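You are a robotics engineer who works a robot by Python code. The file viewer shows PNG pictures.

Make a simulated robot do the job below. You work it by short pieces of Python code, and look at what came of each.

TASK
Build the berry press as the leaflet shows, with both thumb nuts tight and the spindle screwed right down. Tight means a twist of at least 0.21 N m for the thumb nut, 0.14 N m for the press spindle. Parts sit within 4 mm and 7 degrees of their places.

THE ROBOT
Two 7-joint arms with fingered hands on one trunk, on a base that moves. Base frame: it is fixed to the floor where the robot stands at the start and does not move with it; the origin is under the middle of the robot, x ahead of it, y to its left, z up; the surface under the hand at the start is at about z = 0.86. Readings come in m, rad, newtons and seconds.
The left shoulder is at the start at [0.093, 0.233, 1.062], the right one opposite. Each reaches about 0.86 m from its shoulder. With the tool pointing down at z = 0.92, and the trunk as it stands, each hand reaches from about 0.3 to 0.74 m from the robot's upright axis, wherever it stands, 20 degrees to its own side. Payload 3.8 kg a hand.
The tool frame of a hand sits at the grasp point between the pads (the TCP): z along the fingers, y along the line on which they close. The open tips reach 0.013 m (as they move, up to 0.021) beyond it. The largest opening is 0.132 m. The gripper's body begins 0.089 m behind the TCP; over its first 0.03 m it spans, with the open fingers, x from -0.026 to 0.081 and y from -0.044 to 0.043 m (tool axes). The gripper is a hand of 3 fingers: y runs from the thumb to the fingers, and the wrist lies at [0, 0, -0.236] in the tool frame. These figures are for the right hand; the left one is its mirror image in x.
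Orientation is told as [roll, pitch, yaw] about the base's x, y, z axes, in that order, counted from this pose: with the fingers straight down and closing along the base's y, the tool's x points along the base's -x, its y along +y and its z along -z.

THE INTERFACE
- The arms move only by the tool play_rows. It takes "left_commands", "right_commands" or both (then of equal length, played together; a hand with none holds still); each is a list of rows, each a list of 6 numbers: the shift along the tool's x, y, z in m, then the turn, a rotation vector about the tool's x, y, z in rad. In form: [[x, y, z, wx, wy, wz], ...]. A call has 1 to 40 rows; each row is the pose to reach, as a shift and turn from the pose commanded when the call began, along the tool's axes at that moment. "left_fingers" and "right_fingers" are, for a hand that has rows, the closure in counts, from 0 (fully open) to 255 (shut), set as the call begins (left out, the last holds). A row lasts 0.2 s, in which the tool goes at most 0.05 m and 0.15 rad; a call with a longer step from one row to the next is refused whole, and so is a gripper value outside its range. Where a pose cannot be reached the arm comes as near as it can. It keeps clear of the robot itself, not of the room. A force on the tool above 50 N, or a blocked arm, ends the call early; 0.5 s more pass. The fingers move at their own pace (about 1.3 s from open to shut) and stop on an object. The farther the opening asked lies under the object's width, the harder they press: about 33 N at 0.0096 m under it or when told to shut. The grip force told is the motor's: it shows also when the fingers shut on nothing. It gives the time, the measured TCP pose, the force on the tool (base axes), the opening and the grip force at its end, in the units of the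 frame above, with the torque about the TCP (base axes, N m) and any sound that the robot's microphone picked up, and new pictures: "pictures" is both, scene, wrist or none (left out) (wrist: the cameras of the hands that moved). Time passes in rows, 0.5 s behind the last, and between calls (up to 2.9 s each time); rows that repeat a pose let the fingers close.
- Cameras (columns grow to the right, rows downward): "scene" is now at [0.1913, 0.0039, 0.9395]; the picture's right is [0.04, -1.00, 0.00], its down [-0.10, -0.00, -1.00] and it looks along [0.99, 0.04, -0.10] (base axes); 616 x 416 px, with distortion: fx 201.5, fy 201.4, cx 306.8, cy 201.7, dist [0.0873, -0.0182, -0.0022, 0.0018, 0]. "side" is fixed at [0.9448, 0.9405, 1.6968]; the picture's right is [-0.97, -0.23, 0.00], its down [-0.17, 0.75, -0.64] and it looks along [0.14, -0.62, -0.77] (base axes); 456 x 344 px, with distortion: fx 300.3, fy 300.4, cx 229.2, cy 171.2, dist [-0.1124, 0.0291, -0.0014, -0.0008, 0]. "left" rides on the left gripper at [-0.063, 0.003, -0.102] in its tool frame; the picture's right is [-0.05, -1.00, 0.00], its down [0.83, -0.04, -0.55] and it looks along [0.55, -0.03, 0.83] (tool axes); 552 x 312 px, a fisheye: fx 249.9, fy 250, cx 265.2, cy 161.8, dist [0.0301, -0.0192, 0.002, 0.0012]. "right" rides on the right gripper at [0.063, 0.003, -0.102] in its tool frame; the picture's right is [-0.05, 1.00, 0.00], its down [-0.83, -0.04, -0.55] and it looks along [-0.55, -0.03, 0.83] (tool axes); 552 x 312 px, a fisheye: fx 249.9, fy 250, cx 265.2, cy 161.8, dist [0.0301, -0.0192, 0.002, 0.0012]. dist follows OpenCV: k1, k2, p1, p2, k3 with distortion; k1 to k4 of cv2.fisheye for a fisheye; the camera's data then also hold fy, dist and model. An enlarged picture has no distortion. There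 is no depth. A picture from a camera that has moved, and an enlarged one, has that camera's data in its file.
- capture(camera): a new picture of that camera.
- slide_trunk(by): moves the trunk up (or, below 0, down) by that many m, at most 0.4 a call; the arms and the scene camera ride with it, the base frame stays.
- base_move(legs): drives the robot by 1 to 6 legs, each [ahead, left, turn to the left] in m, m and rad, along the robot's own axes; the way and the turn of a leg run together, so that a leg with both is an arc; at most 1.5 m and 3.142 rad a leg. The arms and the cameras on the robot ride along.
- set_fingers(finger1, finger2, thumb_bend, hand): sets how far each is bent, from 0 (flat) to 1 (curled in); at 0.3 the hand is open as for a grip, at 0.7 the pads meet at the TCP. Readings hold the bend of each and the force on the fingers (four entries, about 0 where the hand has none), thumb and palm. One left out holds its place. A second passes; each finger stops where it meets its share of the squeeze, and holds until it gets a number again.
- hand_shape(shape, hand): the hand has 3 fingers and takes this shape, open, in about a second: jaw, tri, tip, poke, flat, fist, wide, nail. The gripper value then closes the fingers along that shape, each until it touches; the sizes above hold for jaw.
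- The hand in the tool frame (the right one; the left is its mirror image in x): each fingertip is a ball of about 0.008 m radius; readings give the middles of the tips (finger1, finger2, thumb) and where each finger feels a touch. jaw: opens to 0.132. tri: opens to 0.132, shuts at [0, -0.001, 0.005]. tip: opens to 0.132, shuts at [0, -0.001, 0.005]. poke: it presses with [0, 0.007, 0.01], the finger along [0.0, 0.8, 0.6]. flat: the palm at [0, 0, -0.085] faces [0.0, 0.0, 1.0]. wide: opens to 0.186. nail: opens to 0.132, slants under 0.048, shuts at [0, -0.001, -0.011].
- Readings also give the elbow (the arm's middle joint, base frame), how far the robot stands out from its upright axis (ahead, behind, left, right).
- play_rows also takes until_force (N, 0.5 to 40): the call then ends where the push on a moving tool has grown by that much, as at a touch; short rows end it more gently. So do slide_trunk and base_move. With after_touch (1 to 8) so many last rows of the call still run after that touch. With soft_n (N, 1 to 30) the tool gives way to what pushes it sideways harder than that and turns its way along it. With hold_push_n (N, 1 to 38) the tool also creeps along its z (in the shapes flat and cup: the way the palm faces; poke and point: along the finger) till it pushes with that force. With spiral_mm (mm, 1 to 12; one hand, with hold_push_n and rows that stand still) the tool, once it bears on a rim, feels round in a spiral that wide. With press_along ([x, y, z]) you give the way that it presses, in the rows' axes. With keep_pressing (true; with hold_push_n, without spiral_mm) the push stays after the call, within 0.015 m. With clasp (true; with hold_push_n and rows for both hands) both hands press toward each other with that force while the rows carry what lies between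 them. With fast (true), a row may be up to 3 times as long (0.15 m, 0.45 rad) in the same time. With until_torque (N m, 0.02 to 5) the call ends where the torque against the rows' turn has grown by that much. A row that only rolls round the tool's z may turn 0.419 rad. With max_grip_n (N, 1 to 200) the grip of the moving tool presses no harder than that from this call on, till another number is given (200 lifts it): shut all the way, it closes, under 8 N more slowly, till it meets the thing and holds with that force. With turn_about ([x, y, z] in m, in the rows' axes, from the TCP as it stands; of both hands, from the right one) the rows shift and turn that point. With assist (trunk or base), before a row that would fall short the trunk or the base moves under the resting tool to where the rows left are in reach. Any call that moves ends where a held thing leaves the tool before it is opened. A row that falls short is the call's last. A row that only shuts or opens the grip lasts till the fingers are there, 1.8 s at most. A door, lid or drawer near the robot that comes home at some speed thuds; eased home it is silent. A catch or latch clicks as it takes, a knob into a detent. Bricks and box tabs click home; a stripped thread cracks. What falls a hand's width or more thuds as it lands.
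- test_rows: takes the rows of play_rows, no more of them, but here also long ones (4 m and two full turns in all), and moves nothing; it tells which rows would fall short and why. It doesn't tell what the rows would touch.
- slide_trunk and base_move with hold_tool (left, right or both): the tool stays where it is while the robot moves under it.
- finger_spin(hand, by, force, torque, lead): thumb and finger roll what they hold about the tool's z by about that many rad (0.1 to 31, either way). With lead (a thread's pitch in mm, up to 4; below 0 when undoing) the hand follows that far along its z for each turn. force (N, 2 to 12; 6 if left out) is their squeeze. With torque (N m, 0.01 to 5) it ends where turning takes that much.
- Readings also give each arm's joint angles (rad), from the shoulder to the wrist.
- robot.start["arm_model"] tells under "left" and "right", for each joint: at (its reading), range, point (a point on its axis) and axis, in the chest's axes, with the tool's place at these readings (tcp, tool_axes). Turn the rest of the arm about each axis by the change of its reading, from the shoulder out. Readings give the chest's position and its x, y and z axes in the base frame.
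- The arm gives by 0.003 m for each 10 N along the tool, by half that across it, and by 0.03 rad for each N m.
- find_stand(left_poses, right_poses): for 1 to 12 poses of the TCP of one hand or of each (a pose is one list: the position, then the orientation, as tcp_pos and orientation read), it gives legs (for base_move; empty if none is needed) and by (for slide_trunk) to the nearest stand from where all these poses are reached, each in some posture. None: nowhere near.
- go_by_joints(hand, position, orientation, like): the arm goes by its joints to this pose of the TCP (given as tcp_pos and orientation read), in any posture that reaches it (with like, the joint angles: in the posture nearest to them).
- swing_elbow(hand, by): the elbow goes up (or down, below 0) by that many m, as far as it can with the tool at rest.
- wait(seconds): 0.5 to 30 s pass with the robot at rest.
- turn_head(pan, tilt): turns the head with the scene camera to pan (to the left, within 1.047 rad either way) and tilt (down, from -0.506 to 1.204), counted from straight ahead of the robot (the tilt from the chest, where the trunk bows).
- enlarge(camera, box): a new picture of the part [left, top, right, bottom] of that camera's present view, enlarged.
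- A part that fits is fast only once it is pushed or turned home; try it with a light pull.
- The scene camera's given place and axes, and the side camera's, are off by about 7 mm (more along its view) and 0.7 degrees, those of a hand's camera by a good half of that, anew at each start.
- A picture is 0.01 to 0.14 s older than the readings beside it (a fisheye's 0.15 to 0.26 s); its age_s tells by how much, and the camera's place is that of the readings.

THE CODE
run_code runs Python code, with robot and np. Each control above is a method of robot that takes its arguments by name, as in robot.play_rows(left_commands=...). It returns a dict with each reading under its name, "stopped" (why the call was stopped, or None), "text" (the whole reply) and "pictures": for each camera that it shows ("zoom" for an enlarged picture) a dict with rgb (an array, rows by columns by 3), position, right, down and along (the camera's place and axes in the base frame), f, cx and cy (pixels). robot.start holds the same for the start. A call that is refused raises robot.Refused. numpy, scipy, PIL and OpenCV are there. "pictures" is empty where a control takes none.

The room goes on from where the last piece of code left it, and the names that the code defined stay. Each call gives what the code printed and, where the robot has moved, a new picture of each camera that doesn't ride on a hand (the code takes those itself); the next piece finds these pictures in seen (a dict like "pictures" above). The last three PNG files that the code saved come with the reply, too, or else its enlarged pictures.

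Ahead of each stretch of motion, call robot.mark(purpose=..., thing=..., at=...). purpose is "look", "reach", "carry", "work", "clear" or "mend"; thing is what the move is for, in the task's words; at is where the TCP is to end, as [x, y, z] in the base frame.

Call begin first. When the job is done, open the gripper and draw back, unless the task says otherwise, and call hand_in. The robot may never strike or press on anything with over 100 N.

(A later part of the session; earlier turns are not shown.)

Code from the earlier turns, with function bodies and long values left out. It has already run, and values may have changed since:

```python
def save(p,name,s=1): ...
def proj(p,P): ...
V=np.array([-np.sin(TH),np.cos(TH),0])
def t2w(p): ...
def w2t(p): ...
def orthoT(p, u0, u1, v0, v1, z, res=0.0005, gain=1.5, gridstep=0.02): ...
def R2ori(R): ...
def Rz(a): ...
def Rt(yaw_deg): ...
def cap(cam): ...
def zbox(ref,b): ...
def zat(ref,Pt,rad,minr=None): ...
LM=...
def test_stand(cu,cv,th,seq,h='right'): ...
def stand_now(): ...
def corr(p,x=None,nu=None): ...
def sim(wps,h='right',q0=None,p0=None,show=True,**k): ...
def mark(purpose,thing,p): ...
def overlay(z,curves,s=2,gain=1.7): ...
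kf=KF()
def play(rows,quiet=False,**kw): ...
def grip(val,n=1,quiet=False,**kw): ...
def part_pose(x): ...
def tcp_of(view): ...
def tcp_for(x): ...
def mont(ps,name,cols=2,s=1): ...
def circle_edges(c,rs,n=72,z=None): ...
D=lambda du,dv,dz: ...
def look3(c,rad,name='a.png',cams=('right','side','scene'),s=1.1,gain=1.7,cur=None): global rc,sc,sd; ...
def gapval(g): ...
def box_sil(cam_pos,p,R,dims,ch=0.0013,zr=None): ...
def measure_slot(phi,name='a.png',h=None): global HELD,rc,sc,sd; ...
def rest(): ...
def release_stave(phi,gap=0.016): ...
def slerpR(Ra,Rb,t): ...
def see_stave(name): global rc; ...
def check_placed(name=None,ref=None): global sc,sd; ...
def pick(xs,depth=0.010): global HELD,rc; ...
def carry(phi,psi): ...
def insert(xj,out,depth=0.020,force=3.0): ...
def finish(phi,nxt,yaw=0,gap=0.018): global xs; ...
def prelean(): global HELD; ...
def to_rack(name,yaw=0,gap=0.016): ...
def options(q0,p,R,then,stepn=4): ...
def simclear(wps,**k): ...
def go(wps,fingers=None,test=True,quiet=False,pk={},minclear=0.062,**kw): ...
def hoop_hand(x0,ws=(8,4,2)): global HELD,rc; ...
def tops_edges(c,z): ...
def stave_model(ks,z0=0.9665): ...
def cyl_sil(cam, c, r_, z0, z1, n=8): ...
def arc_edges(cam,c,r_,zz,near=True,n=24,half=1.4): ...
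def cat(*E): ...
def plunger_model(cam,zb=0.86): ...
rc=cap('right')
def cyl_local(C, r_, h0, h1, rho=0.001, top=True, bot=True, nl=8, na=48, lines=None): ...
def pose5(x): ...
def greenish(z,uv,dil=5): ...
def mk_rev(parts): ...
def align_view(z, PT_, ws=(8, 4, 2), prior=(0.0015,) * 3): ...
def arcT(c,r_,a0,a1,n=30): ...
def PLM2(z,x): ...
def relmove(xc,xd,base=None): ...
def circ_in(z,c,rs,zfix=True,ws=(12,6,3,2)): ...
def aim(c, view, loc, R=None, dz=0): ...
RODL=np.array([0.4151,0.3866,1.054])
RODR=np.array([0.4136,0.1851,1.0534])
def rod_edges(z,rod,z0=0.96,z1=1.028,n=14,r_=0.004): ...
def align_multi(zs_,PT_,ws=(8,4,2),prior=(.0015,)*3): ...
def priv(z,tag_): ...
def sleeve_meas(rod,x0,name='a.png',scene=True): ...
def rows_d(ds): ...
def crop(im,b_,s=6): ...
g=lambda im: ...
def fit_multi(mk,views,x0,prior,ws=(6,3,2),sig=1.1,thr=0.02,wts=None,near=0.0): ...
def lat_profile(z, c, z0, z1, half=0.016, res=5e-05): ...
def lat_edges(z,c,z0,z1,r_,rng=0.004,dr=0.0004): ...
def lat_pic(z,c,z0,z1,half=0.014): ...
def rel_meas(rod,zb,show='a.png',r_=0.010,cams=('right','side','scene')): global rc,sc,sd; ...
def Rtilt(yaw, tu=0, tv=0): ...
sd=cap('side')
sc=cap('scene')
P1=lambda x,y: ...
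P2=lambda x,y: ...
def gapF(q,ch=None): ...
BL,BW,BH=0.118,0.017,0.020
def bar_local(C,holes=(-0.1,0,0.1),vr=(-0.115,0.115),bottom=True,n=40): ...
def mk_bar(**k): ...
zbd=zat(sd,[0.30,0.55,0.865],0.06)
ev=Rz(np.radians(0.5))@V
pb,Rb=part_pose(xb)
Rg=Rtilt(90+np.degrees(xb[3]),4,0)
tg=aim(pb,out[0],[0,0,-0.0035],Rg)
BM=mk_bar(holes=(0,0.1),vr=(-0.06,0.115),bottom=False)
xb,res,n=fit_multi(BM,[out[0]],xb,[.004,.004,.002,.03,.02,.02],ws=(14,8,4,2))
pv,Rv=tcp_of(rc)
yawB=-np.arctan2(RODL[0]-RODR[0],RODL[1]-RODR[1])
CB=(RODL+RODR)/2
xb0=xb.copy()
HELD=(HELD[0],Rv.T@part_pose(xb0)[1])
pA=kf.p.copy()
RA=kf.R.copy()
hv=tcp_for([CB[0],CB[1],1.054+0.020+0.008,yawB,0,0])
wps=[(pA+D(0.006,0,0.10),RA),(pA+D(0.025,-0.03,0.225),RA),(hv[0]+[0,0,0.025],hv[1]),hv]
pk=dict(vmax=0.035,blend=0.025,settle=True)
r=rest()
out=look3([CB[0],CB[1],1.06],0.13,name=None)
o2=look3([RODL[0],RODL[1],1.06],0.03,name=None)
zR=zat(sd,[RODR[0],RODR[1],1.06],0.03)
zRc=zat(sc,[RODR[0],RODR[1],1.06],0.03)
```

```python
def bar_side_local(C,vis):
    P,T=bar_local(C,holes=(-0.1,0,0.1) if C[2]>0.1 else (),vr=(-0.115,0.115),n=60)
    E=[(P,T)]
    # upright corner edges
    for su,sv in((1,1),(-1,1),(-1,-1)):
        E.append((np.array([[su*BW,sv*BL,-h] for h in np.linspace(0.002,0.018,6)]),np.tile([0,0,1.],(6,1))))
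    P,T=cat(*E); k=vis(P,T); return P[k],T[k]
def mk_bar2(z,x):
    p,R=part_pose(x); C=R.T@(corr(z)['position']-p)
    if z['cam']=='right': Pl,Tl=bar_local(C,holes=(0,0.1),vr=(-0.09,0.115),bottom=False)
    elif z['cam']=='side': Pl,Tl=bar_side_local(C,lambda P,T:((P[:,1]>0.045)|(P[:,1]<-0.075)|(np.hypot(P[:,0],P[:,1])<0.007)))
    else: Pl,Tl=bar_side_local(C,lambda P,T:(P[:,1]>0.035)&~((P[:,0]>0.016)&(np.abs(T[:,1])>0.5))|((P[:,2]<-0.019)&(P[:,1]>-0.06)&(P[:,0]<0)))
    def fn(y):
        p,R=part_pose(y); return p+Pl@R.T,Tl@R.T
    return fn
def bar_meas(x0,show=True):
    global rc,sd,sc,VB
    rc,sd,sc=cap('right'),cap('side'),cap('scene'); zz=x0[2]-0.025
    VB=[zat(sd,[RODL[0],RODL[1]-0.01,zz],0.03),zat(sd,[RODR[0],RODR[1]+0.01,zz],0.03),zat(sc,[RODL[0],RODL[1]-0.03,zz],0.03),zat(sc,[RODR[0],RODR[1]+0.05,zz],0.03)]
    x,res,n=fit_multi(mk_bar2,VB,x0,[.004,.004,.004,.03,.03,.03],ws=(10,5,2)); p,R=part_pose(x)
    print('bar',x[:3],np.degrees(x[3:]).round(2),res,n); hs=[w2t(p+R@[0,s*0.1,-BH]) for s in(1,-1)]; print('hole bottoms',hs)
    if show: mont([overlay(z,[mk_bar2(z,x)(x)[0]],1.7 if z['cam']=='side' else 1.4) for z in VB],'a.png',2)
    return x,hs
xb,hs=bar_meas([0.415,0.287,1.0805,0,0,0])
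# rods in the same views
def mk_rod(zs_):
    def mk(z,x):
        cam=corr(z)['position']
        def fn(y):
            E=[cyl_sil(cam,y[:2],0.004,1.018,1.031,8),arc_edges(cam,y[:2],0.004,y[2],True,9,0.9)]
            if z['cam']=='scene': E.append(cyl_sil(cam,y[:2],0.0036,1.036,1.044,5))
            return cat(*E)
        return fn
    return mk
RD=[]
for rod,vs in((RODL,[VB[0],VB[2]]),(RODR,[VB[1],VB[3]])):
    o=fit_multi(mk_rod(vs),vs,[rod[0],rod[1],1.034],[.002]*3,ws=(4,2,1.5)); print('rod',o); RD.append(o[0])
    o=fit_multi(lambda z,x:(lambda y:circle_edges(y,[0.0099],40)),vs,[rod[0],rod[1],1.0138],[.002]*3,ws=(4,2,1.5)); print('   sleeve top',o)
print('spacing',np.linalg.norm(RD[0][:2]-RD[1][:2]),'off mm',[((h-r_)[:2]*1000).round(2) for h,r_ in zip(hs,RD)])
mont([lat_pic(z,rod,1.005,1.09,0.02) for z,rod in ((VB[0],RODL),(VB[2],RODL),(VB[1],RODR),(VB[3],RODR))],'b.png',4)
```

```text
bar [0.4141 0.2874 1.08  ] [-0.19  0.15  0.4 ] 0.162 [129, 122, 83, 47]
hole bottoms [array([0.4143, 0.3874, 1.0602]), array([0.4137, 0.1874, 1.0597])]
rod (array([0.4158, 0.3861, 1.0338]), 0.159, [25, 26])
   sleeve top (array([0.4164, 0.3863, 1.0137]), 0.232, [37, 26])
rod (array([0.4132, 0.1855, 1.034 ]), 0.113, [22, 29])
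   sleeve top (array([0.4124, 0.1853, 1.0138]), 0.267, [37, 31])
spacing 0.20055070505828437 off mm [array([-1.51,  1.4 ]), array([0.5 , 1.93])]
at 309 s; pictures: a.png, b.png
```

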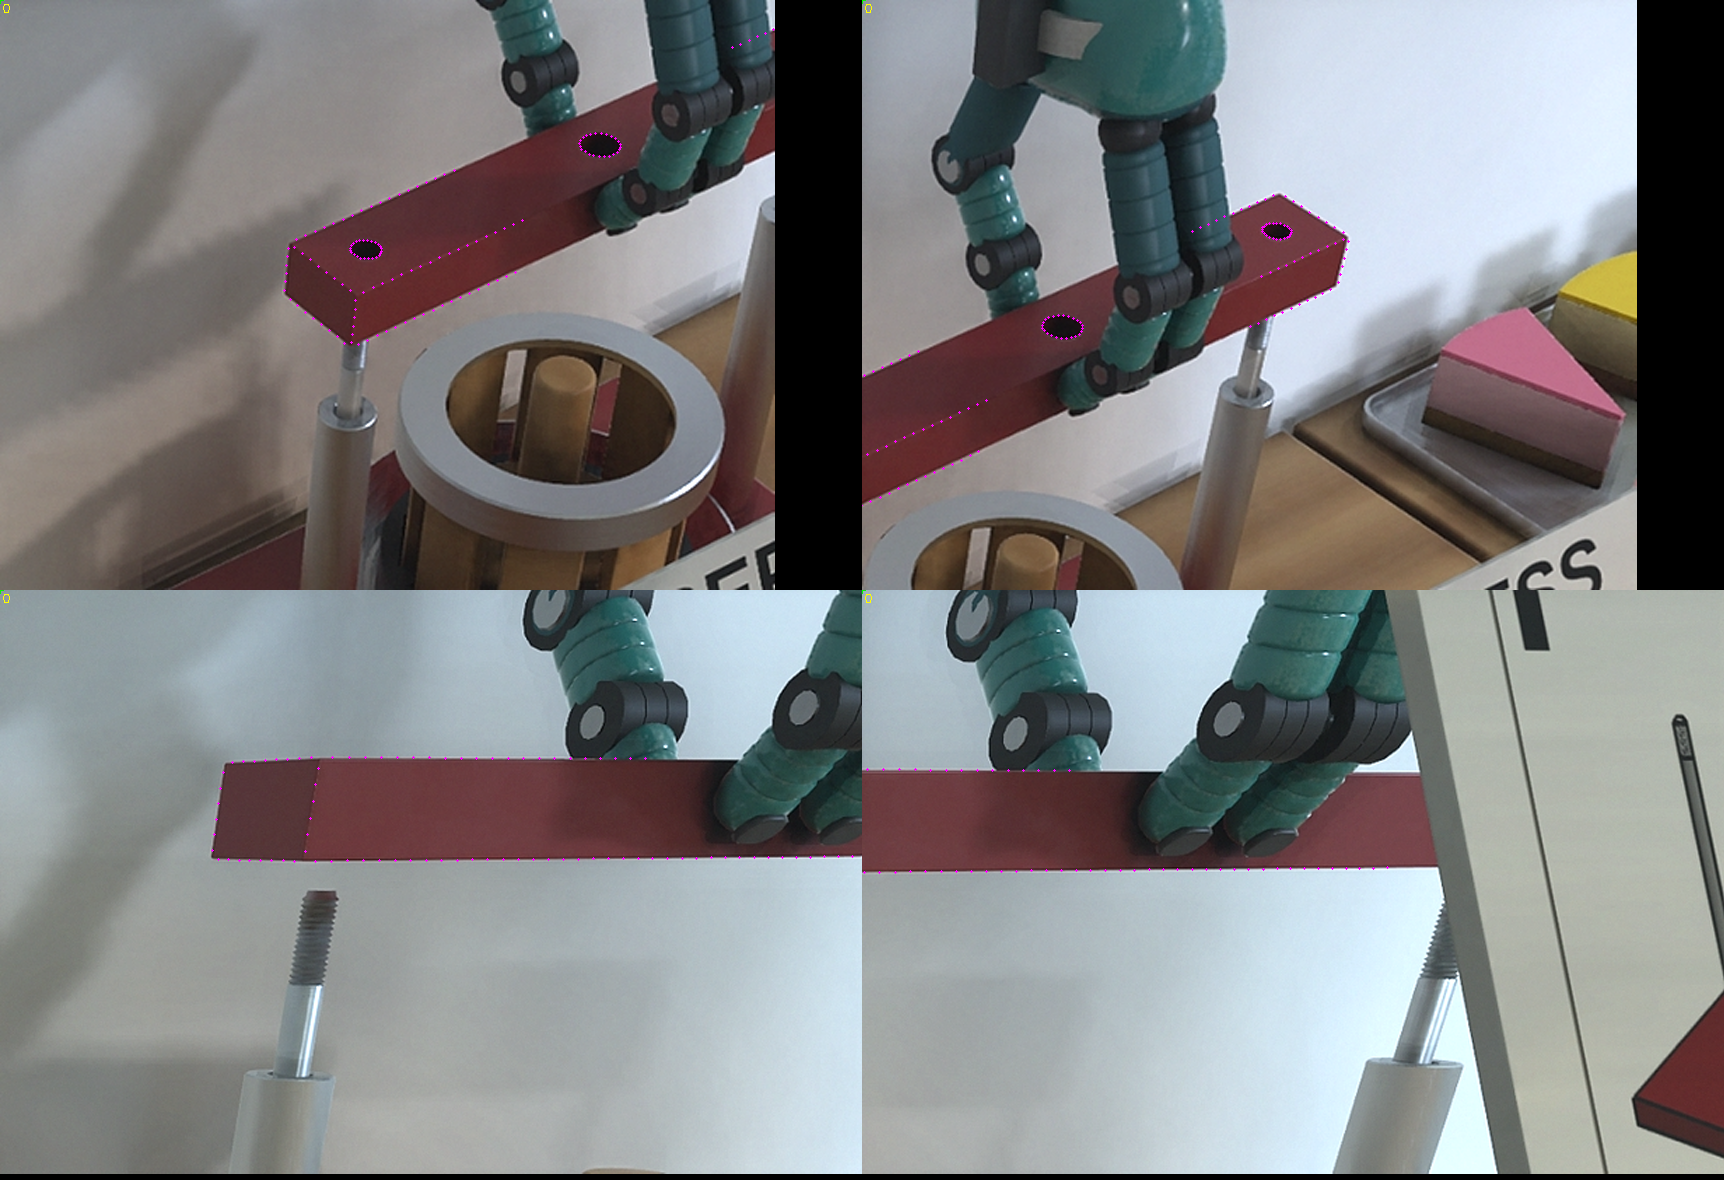

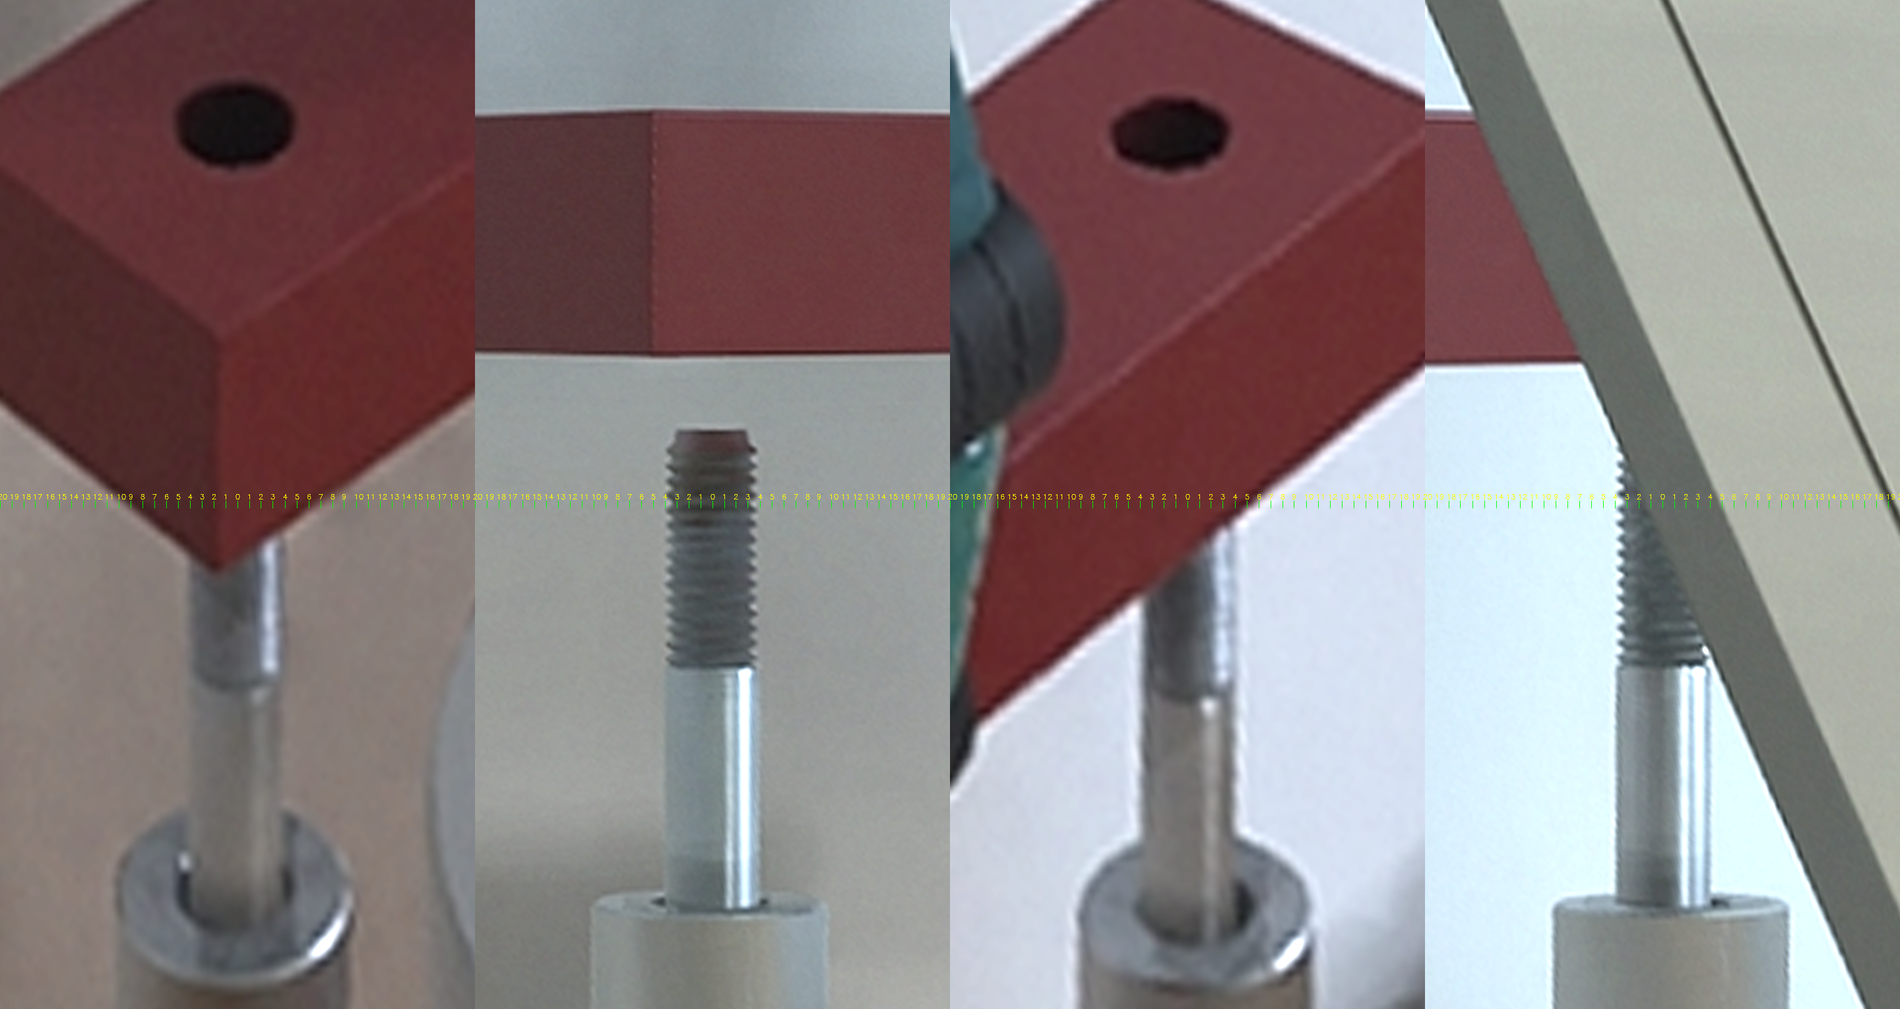

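```python
CB=np.array([0.4145,0.2858]); yawB=np.radians(-0.62)
RODL=np.r_[CB+Rz(yawB)[:2,1]*0.1,1.054]; RODR=np.r_[CB-Rz(yawB)[:2,1]*0.1,1.054]; print(RODL,RODR)
def relmove6(xc,xd):
    pc,Rc_=part_pose(xc); pd,Rd=part_pose(xd); Dm=Rd@Rc_.T; return (pd+Dm@(kf.p-pc),Dm@kf.R)
xd=np.r_[CB,1.076,yawB,0,0]
r=go([relmove6(xb,xd)],pk=dict(vmax=0.002,wmax=0.005,settle=True)); r=rest()
xb,hs=bar_meas(xd); print('off mm',[((h-r_)*1000).round(2) for h,r_ in zip(hs,(RODL,RODR))])
```

```text
[0.4156 0.3858 1.054 ] [0.4134 0.1858 1.054 ]
t=309.6 tcp [0.4159 0.2846 1.0726] ori [ 3.7 -0.1 89.2] F [-0.9 -0.  -3. ] Tq [-0.02 -0.02  0.  ] gap 0.0287 grip 28.0 elb z 1.288 q7 -2.79 leaf 0.163
   cmdT [0.4151 0.2842 1.0733] innov mm [1.1 0.5 0.2] mrad [ 3.7  0.5 -2.1]
bar [0.4148 0.2863 1.0768] [-0.67  0.02 -0.2 ] 0.161 [130, 124, 83, 48]
hole bottoms [array([0.416 , 0.3863, 1.0568]), array([0.4137, 0.1863, 1.0568])]
off mm [array([0.46, 0.46, 2.83]), array([0.28, 0.46, 2.77])]
at 310 s; pictures: scene, side, a.png
```

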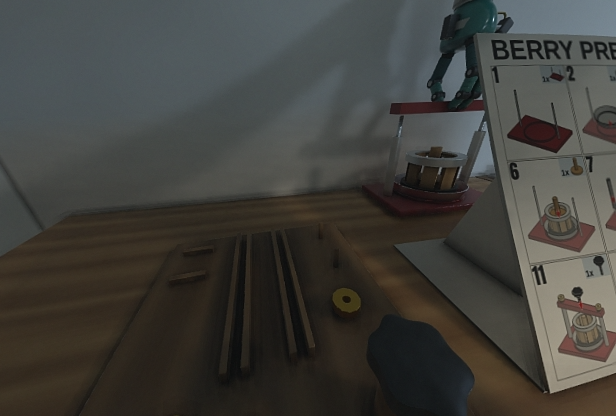

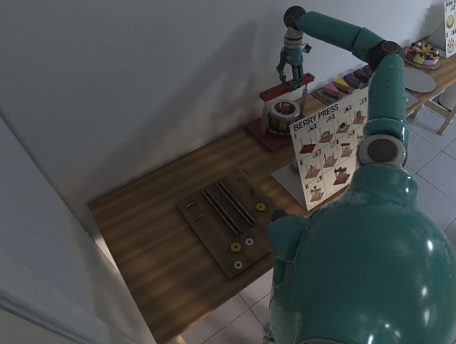

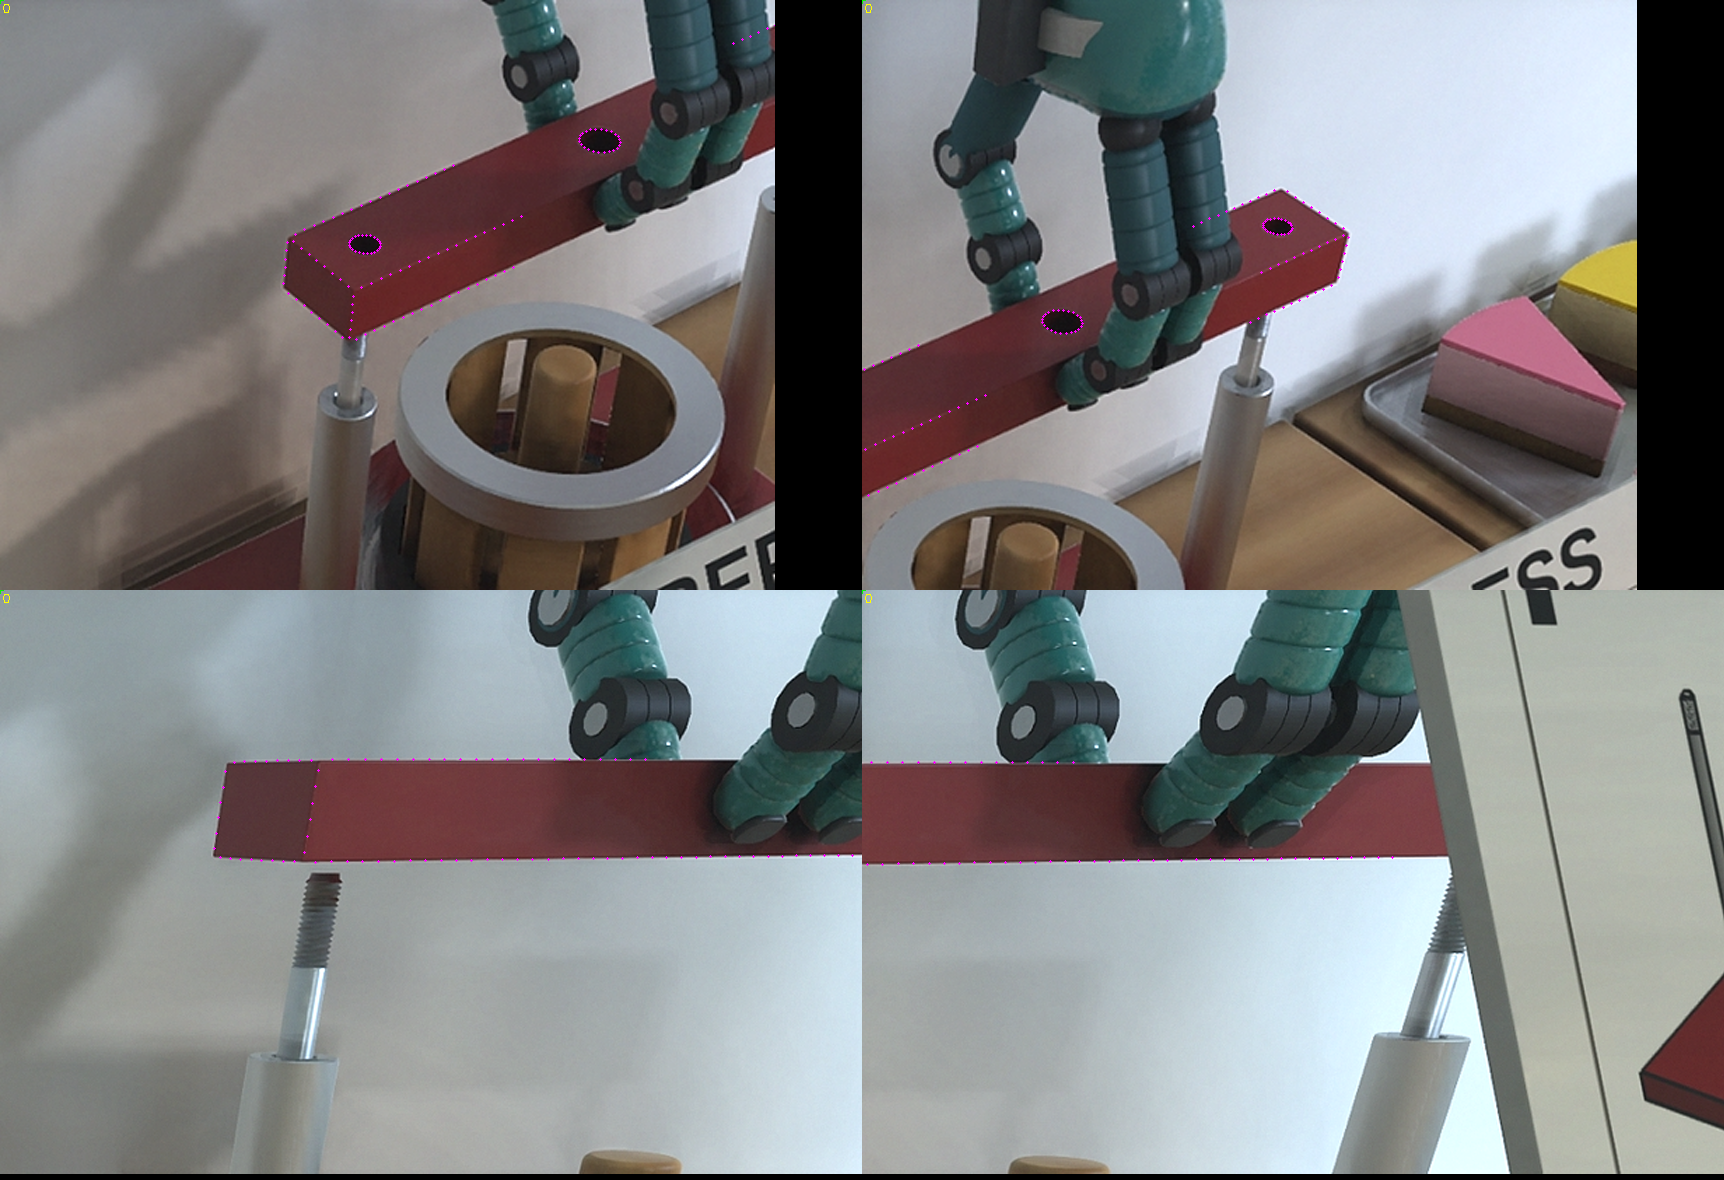

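```python
r=play(rows_d([(-0.00035,-0.00045,-zz) for zz in (0.001,0.002,0.0032,0.0045,0.006,0.008,0.010)]),until_force=2.5)
xb,hs=bar_meas(np.r_[CB,1.067,yawB,0,0]); off=[((h-r_)*1000).round(2) for h,r_ in zip(hs,(RODL,RODR))]; print('off mm',off)
if not r['stopped'] and max(o[2] for o in off)<-4:
    dz=xb[2]-0.020-1.0138
    r=play(rows_d([(0,0,-zz) for zz in np.r_[np.linspace(0.004,dz-0.003,7),dz-0.001,dz]]),until_force=7)
    xb,hs=bar_meas(np.r_[CB,1.0345,yawB,0,0]); print('off mm',[((h-r_)*1000).round(2) for h,r_ in zip(hs,(RODL,RODR))])
```

```text
t=312.0 tcp [0.4159 0.2839 1.0631] ori [ 3.7 -0.1 89.2] F [-0.1  1.1 -3. ] Tq [-0.01 -0.01 -0.01] gap 0.0289 grip 28.0 elb z 1.283 q7 -2.79 leaf 0.160
   cmdT [0.4149 0.2837 1.0634] innov mm [ 1.1 -0.   0.7] mrad [ 3.   0.3 -1.8]
bar [0.4143 0.2852 1.0669] [-0.58 -0.45  0.16] 0.155 [129, 124, 82, 47]
hole bottoms [array([0.4152, 0.385 , 1.0461]), array([0.4132, 0.185 , 1.0477])]
off mm [array([-0.34, -0.79, -7.87]), array([-0.19, -0.78, -6.31])]
t=314.1 tcp [0.4153 0.2848 1.0295] ori [ 3.7 -0.1 89.2] F [-0.4 -0.1 -3.9] Tq [ 0.01 -0.01  0.02] gap 0.0289 grip 27.6 elb z 1.279 q7 -2.79 leaf 0.148
   cmdT [0.415  0.2838 1.0303] innov mm [0.5 1.1 0.4] mrad [ 2.7  0.2 -1.6]
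bar [0.4149 0.2853 1.0342] [-0.38 -0.14 -0.42] 0.175 [120, 116, 87, 53]
hole bottoms [array([0.4157, 0.3853, 1.014 ]), array([0.4144, 0.1853, 1.0145])]
off mm [array([  0.12,  -0.54, -40.02]), array([  0.97,  -0.55, -39.53])]
at 314 s; pictures: scene, side, a.png
```

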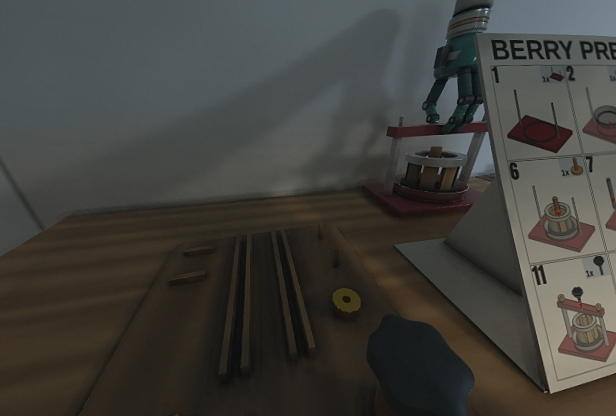

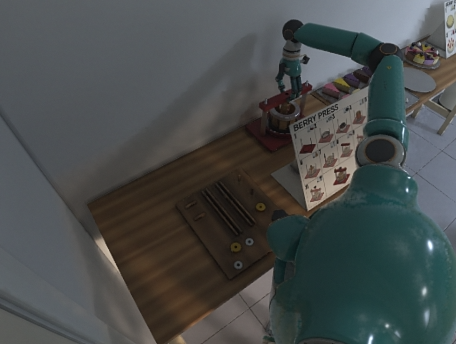

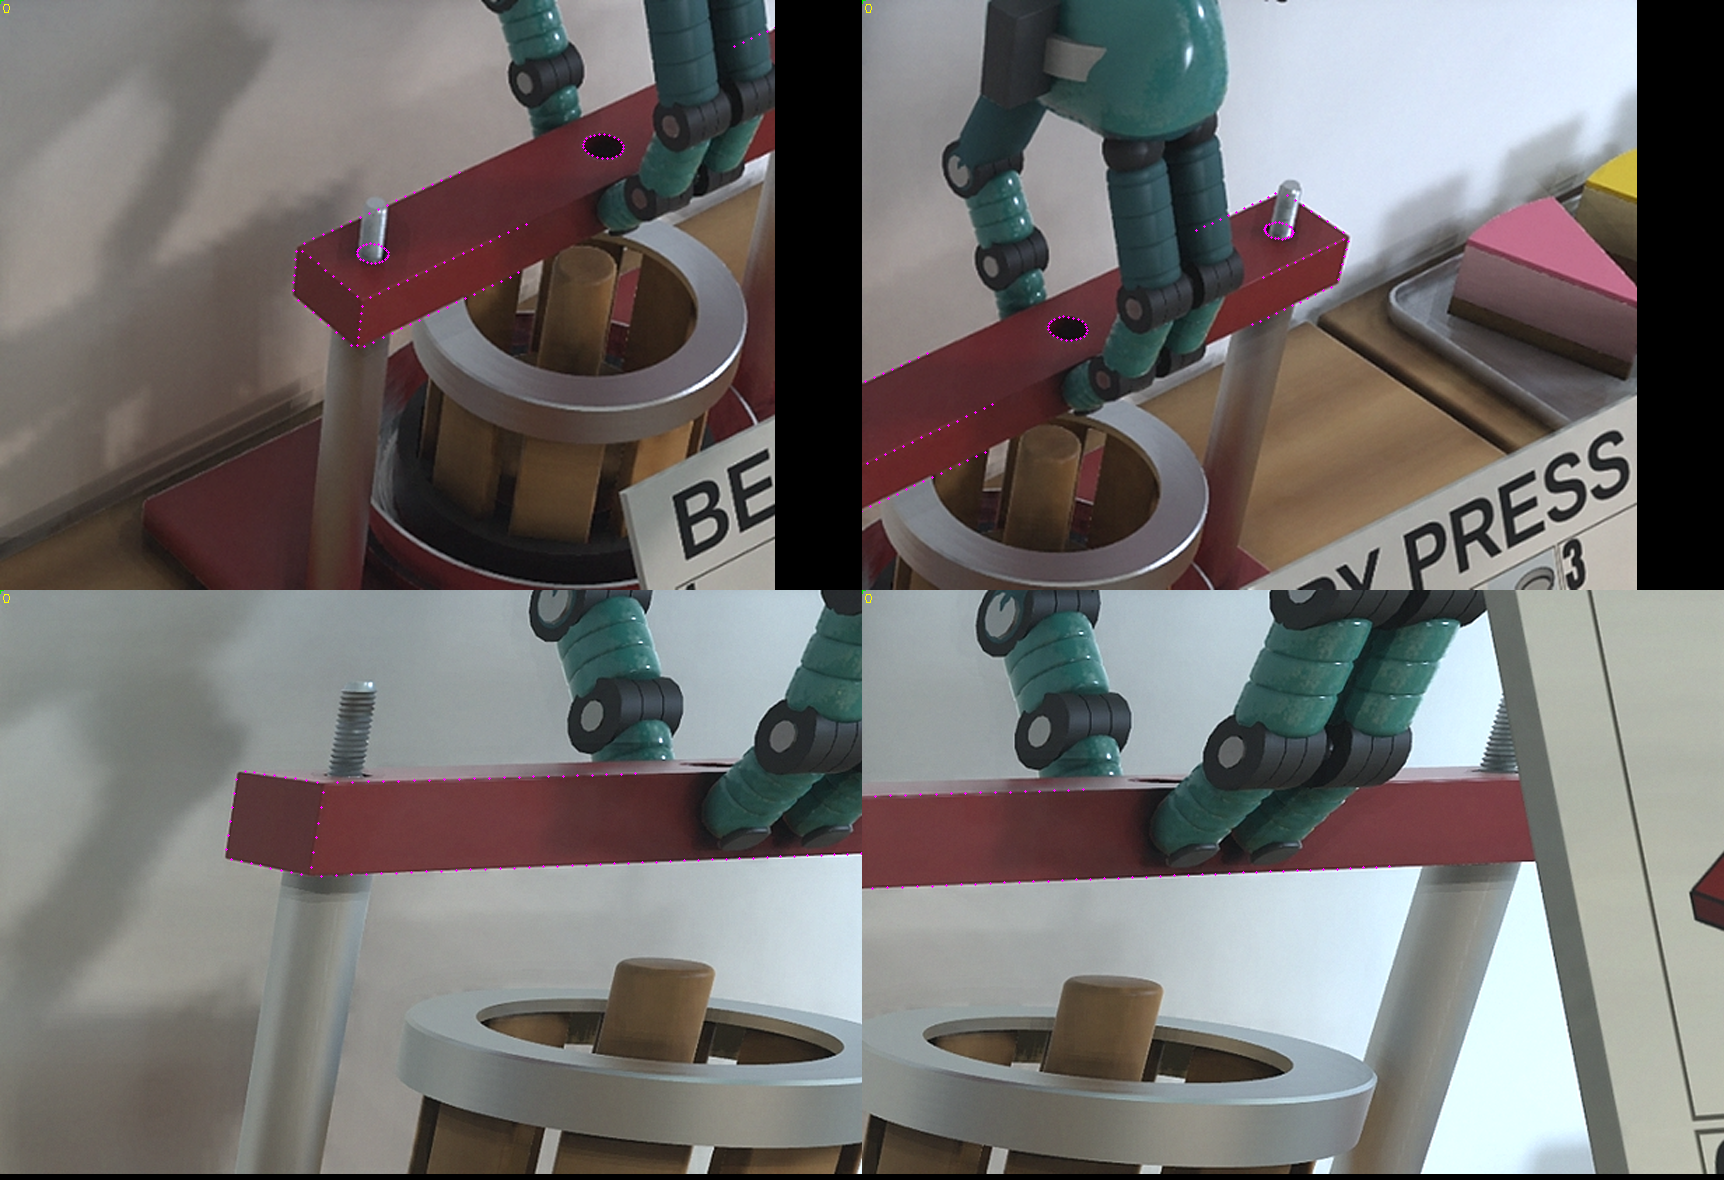

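```python
sd=cap('side'); sc=cap('scene')
zs_=[zat(sd,LM['washB'][0]+[-0.01,0.035,0],0.02),zat(sd,[0.11,0.60,0.89],0.03)]
zc_=[zat(sc,LM['nutB'][0],0.02),zbox(sc,[340,290,500,416])]
mont([overlay(z,[],1.9,2) for z in zs_]+[overlay(z,[],1.4,2.6) for z in zc_],'a.png',2)
# older views that show these parts
c_=[]
for k,v in list(globals().items()):
    if isinstance(v,dict) and 'rgb' in v and 'pos0' in v and 'cam' in v:
        for nm,P in (('washA',LM['washA'][0]),('knob',[0.072,0.6,0.9])):
            try:
                q=corr(v); uv=proj(q,t2w(P))[0]; Hh,Ww=v['rgb'].shape[:2]
                if 10<uv[0]<Ww-10 and 10<uv[1]<Hh-10 and (t2w(P)-q['position'])@q['along']>0: c_.append((nm,round(np.linalg.norm(t2w(P)-q['position'])/v['f']*1000,3),k,v['cam'],w2t(q['position']).round(2)))
            except Exception as e: pass
for c in sorted(c_,key=lambda a:(a[0],a[1])): print(c)
```

```text
('knob', np.float64(0.98), 'sc', 'scene', array([0.01, 0.68, 1.07]))
('knob', np.float64(1.78), 'C1t', 'scene', array([-0.14, -0.2 ,  1.1 ]))
('knob', np.float64(1.954), 'A2t', 'scene', array([-0.15, -0.21,  0.93]))
('knob', np.float64(1.954), 'c1', 'scene', array([-0.15, -0.21,  0.93]))
('knob', np.float64(2.243), 'rc', 'right', array([0.42, 0.22, 1.13]))
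('knob', np.float64(3.108), 'sd', 'side', array([-0.22,  0.99,  1.7 ]))
('knob', np.float64(4.228), 'p_', 'scene', array([-0.14, -0.2 ,  1.1 ]))
('washA', np.float64(2.131), 'C1t', 'scene', array([-0.14, -0.2 ,  1.1 ]))
('washA', np.float64(2.338), 'A2t', 'scene', array([-0.15, -0.21,  0.93]))
('washA', np.float64(2.338), 'c1', 'scene', array([-0.15, -0.21,  0.93]))
('washA', np.float64(2.862), 'rc', 'right', array([0.42, 0.22, 1.13]))
('washA', np.float64(2.968), 'sd', 'side', array([-0.22,  0.99,  1.7 ]))
('washA', np.float64(5.06), 'p_', 'scene', array([-0.14, -0.2 ,  1.1 ]))
at 314 s; pictures: a.png
```

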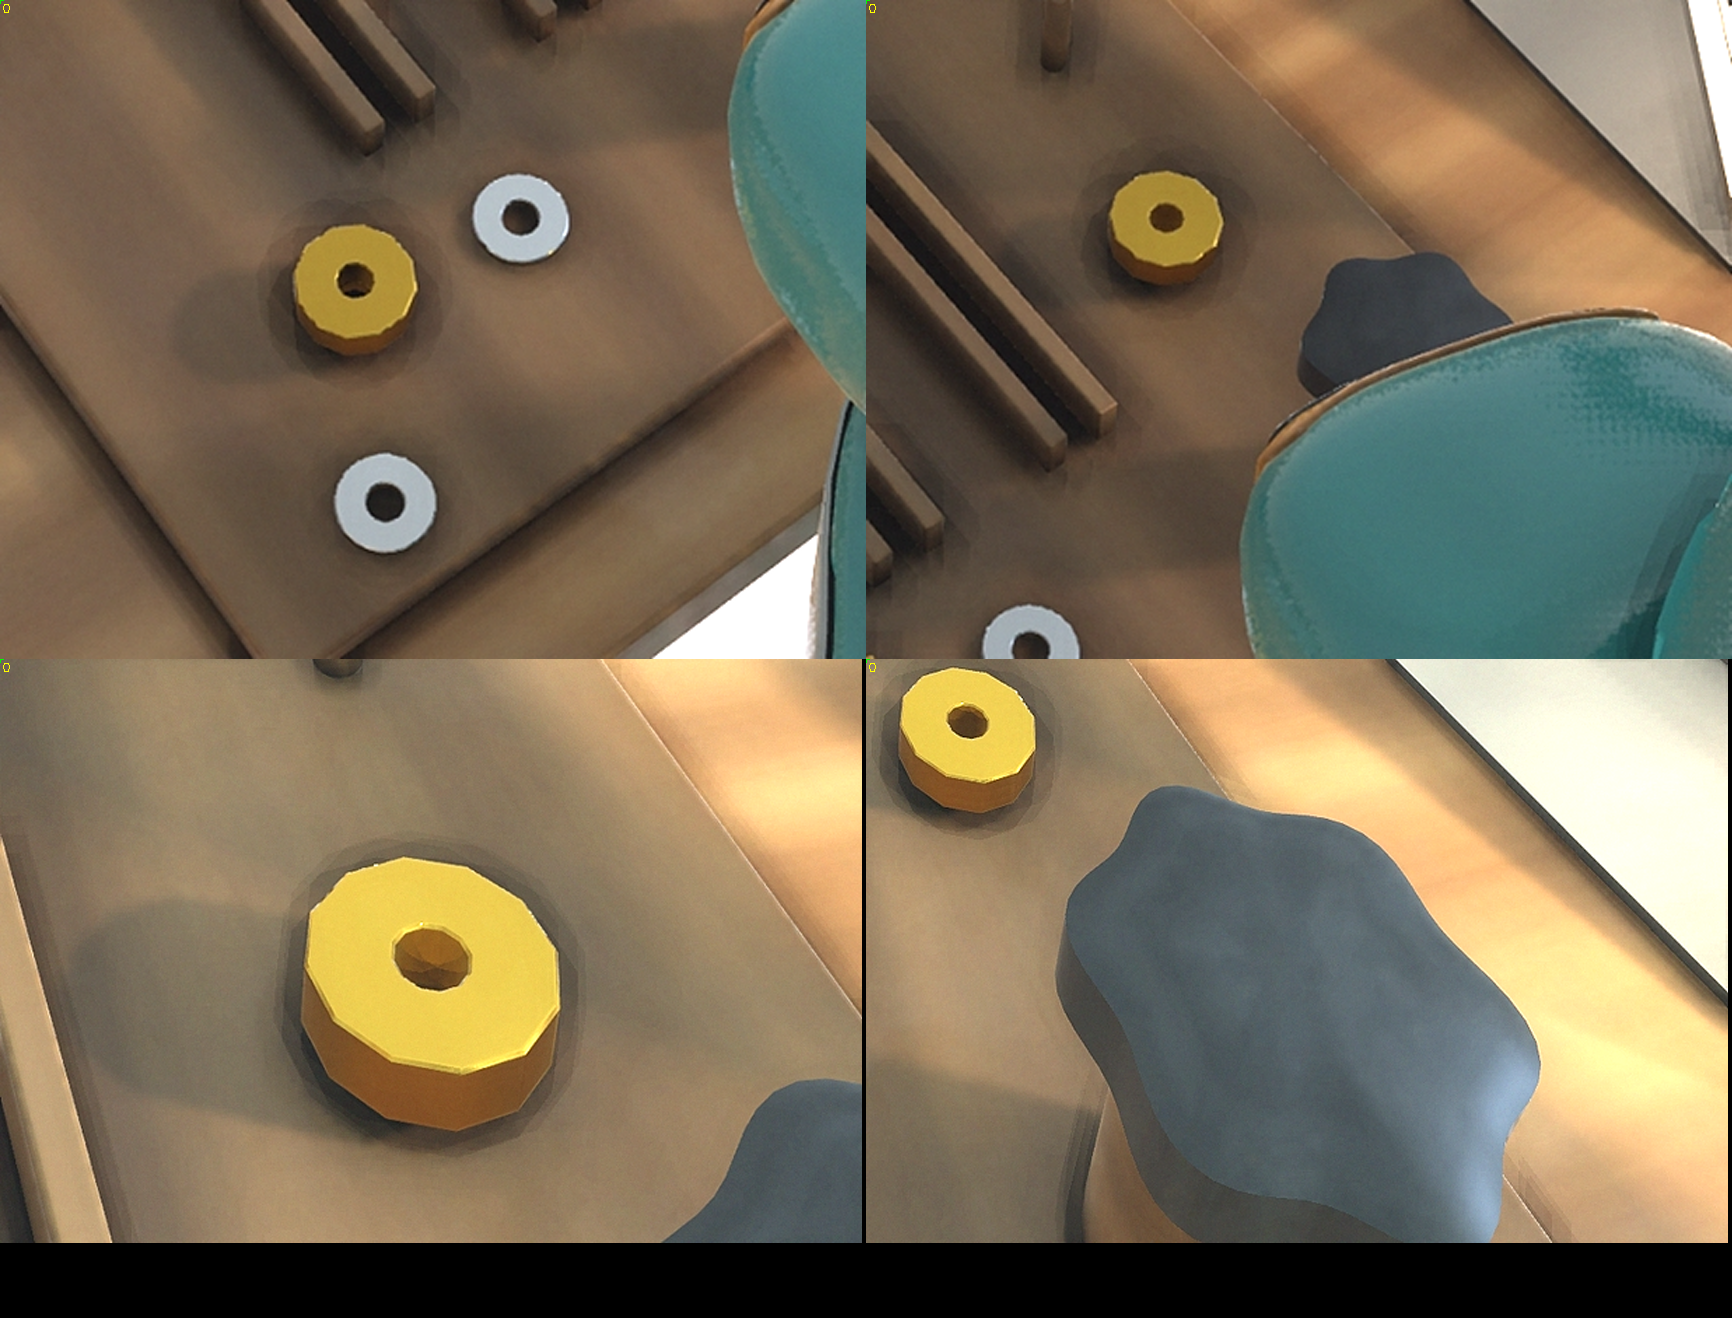

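```python
import time
def lst(p,R): return [float(a) for a in t2w(p)]+[float(a) for a in R2ori(R)]
PS=[([0.0444,0.776,0.875],Rt(-28)),([0.0836,0.7056,0.875],Rt(-90)),([0.0892,0.7524,0.885],Rt(-90)),([0.1563,0.6056,0.885],Rt(-90)),([0.072,0.60,0.93],Rt(-90)),([0.072,0.60,1.05],Rt(-90)),([0.4156,0.3858,1.04],Rt(0)),([0.4134,0.1858,1.04],Rt(0)),([0.4134,0.1858,1.10],Rt(0)),([0.4145,0.2858,1.15],Rt(0))]
t0=time.time(); fs=robot.find_stand(right_poses=[lst(*a) for a in PS]); print({k:v for k,v in fs.items() if k!='pictures'},time.time()-t0)
def one(stand,p,R):
    via=[([0.36,0.50,1.13],slerpR(kf.R,Rt(0),0.7))]
    return test_stand(*stand,via+[([p[0],p[1],max(p[2],1.05)],R),(p,R)])
t0=time.time()
for stand in ((-0.183,0.659,26.9),(-0.183,0.53,26.9),(-0.23,0.56,26.9),(-0.20,0.50,10)):
    print(stand)
    for p,R in PS: print('   ',p,one(stand,p,R)[:150])
print(time.time()-t0)
```

```text
{'stopped': None, 'text': 'legs: [[-0.075, -0.15, 0.0]]\nby: 0.0', 'legs': [[-0.075, -0.15, 0.0]], 'by': 0.0} 0.4740455150604248
(-0.183, 0.659, 26.9)
    [0.0444, 0.776, 0.875] right hand would fall short: row 2 (row 2: the arm would meet the robot's body; short by 0.004 m and 0.017 rad; another posture of the arm reaches the
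    [0.0836, 0.7056, 0.875] every row is in reach
    [0.0892, 0.7524, 0.885] every row is in reach
    [0.1563, 0.6056, 0.885] every row is in reach
    [0.072, 0.6, 0.93] right hand would fall short: row 2, 3 (row 2: joint 4, 6 at its end (1 is at the shoulder); short by 0.062 m and 0.401 rad; the last pose is in reach 
    [0.072, 0.6, 1.05] right hand would fall short: row 2, 3 (row 2: joint 4, 6 at its end (1 is at the shoulder); short by 0.062 m and 0.401 rad; the last pose is in reach 
    [0.4156, 0.3858, 1.04] every row is in reach
    [0.4134, 0.1858, 1.04] every row is in reach
    [0.4134, 0.1858, 1.1] every row is in reach
    [0.4145, 0.2858, 1.15] every row is in reach
(-0.183, 0.53, 26.9)
    [0.0444, 0.776, 0.875] every row is in reach
    [0.0836, 0.7056, 0.875] every row is in reach
    [0.0892, 0.7524, 0.885] every row is in reach
    [0.1563, 0.6056, 0.885] every row is in reach
    [0.072, 0.6, 0.93] every row is in reach
    [0.072, 0.6, 1.05] every row is in reach
    [0.4156, 0.3858, 1.04] every row is in reach
    [0.4134, 0.1858, 1.04] every row is in reach
    [0.4134, 0.1858, 1.1] every row is in reach
    [0.4145, 0.2858, 1.15] every row is in reach
(-0.23, 0.56, 26.9)
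    [0.0444, 0.776, 0.875] every row is in reach
    [0.0836, 0.7056, 0.875] every row is in reach
    [0.0892, 0.7524, 0.885] every row is in reach
    [0.1563, 0.6056, 0.885] every row is in reach
    [0.072, 0.6, 0.93] every row is in reach
    [0.072, 0.6, 1.05] every row is in reach
    [0.4156, 0.3858, 1.04] every row is in reach
    [0.4134, 0.1858, 1.04] every row is in reach
    [0.4134, 0.1858, 1.1] every row is in reach
    [0.4145, 0.2858, 1.15] every row is in reach
(-0.2, 0.5, 10)
    [0.0444, 0.776, 0.875] every row is in reach
    [0.0836, 0.7056, 0.875] every row is in reach
    [0.0892, 0.7524, 0.885] every row is in reach
    [0.1563, 0.6056, 0.885] every row is in reach
    [0.072, 0.6, 0.93] every row is in reach
    [0.072, 0.6, 1.05] every row is in reach
    [0.4156, 0.3858, 1.04] every row is in reach
    [0.4134, 0.1858, 1.04] every row is in reach
    [0.4134, 0.1858, 1.1] every row is in reach
    [0.4145, 0.2858, 1.15] every row is in reach
12.760742902755737
at 314 s; pictures: scene, side
```

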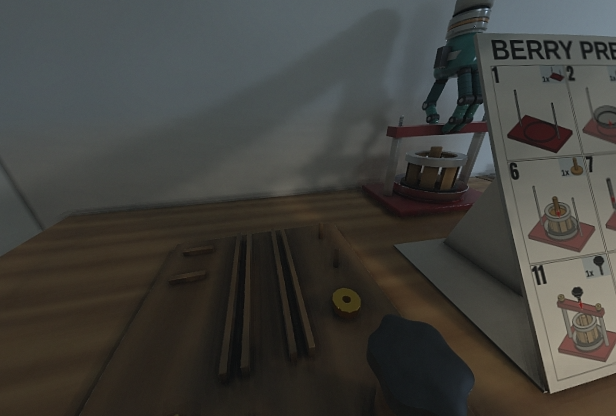

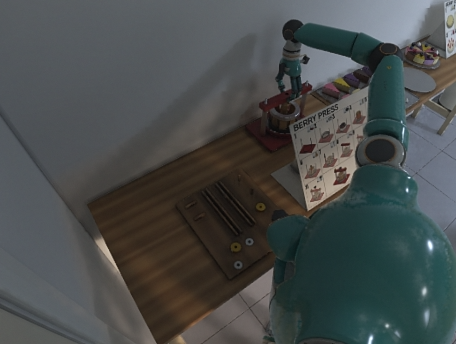

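```python
st=stand_now(); st=(float(st[0][0]),float(st[0][1]),float(st[1]))
camloc=Rz(-np.radians(st[2]))[:2,:2]@(w2t(sc['position'])[:2]-np.array(st[:2])); print('cam in body',camloc)
def vis_margin(stand,P):
    c=np.array(stand[:2])+Rz(np.radians(stand[2]))[:2,:2]@camloc; e=np.array([0.168,0.481]); d=np.array(P[:2])-c; d/=np.linalg.norm(d)
    return -(d[0]*(e-c)[1]-d[1]*(e-c)[0])
print('now',[round(vis_margin(st,P),3) for P in (RODL,CB,RODR)])
for yw in (-60,-90,-120,-150,-200,60):
    print('washA yaw',yw,one(st,[0.0444,0.776,0.875],Rt(yw))[:110])
res=[]
for th in (0,10,20,30):
  for cu in (-0.183,-0.22,-0.26):
    for cv in (0.58,0.62,0.66,0.70):
        s_=(cu,cv,th); vm=[round(vis_margin(s_,P),3) for P in (RODL,CB,RODR)]
        if vm[1]<0.005: continue
        a=test_stand(*s_,[([0.36,0.50,1.13],Rt(0)),([0.072,0.60,1.02],Rt(-90)),([0.072,0.60,0.925],Rt(-90))]); ok1='every' in a
        ok2=None
        if ok1: ok2='every' in test_stand(*s_,[([0.4145,0.2858,1.14],Rt(0)),([0.4134,0.1858,1.10],Rt(0)),([0.4134,0.1858,1.036],Rt(0))])
        if ok1: print(s_,vm,ok1,ok2)
```

```text
cam in body [ 0.1856 -0.0686]
now [np.float64(0.07), np.float64(0.035), np.float64(0.006)]
washA yaw -60 right hand would fall short: row 2 (row 2: the arm would meet the robot's body; short by 0.024 m and 0.087 rad
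washA yaw -90 every row is in reach
washA yaw -120 right hand would fall short: row 2, 3 (row 2: joint 6, 7 at its end (1 is at the shoulder); short by 0.035 m a
washA yaw -150 every row is in reach
washA yaw -200 every row is in reach
washA yaw 60 right hand would fall short: row 3 (row 3: the arm would meet the robot's body; short by 0.138 m and 0.0 rad; 
(-0.183, 0.7, 0) [np.float64(0.045), np.float64(0.009), np.float64(-0.02)] True False
(-0.183, 0.66, 10) [np.float64(0.044), np.float64(0.009), np.float64(-0.018)] True True
(-0.22, 0.7, 10) [np.float64(0.052), np.float64(0.013), np.float64(-0.018)] True False
(-0.183, 0.62, 20) [np.float64(0.042), np.float64(0.008), np.float64(-0.019)] True True
(-0.22, 0.66, 20) [np.float64(0.05), np.float64(0.012), np.float64(-0.019)] True True
(-0.26, 0.7, 20) [np.float64(0.056), np.float64(0.014), np.float64(-0.021)] True False
at 314 s; pictures: scene, side
```

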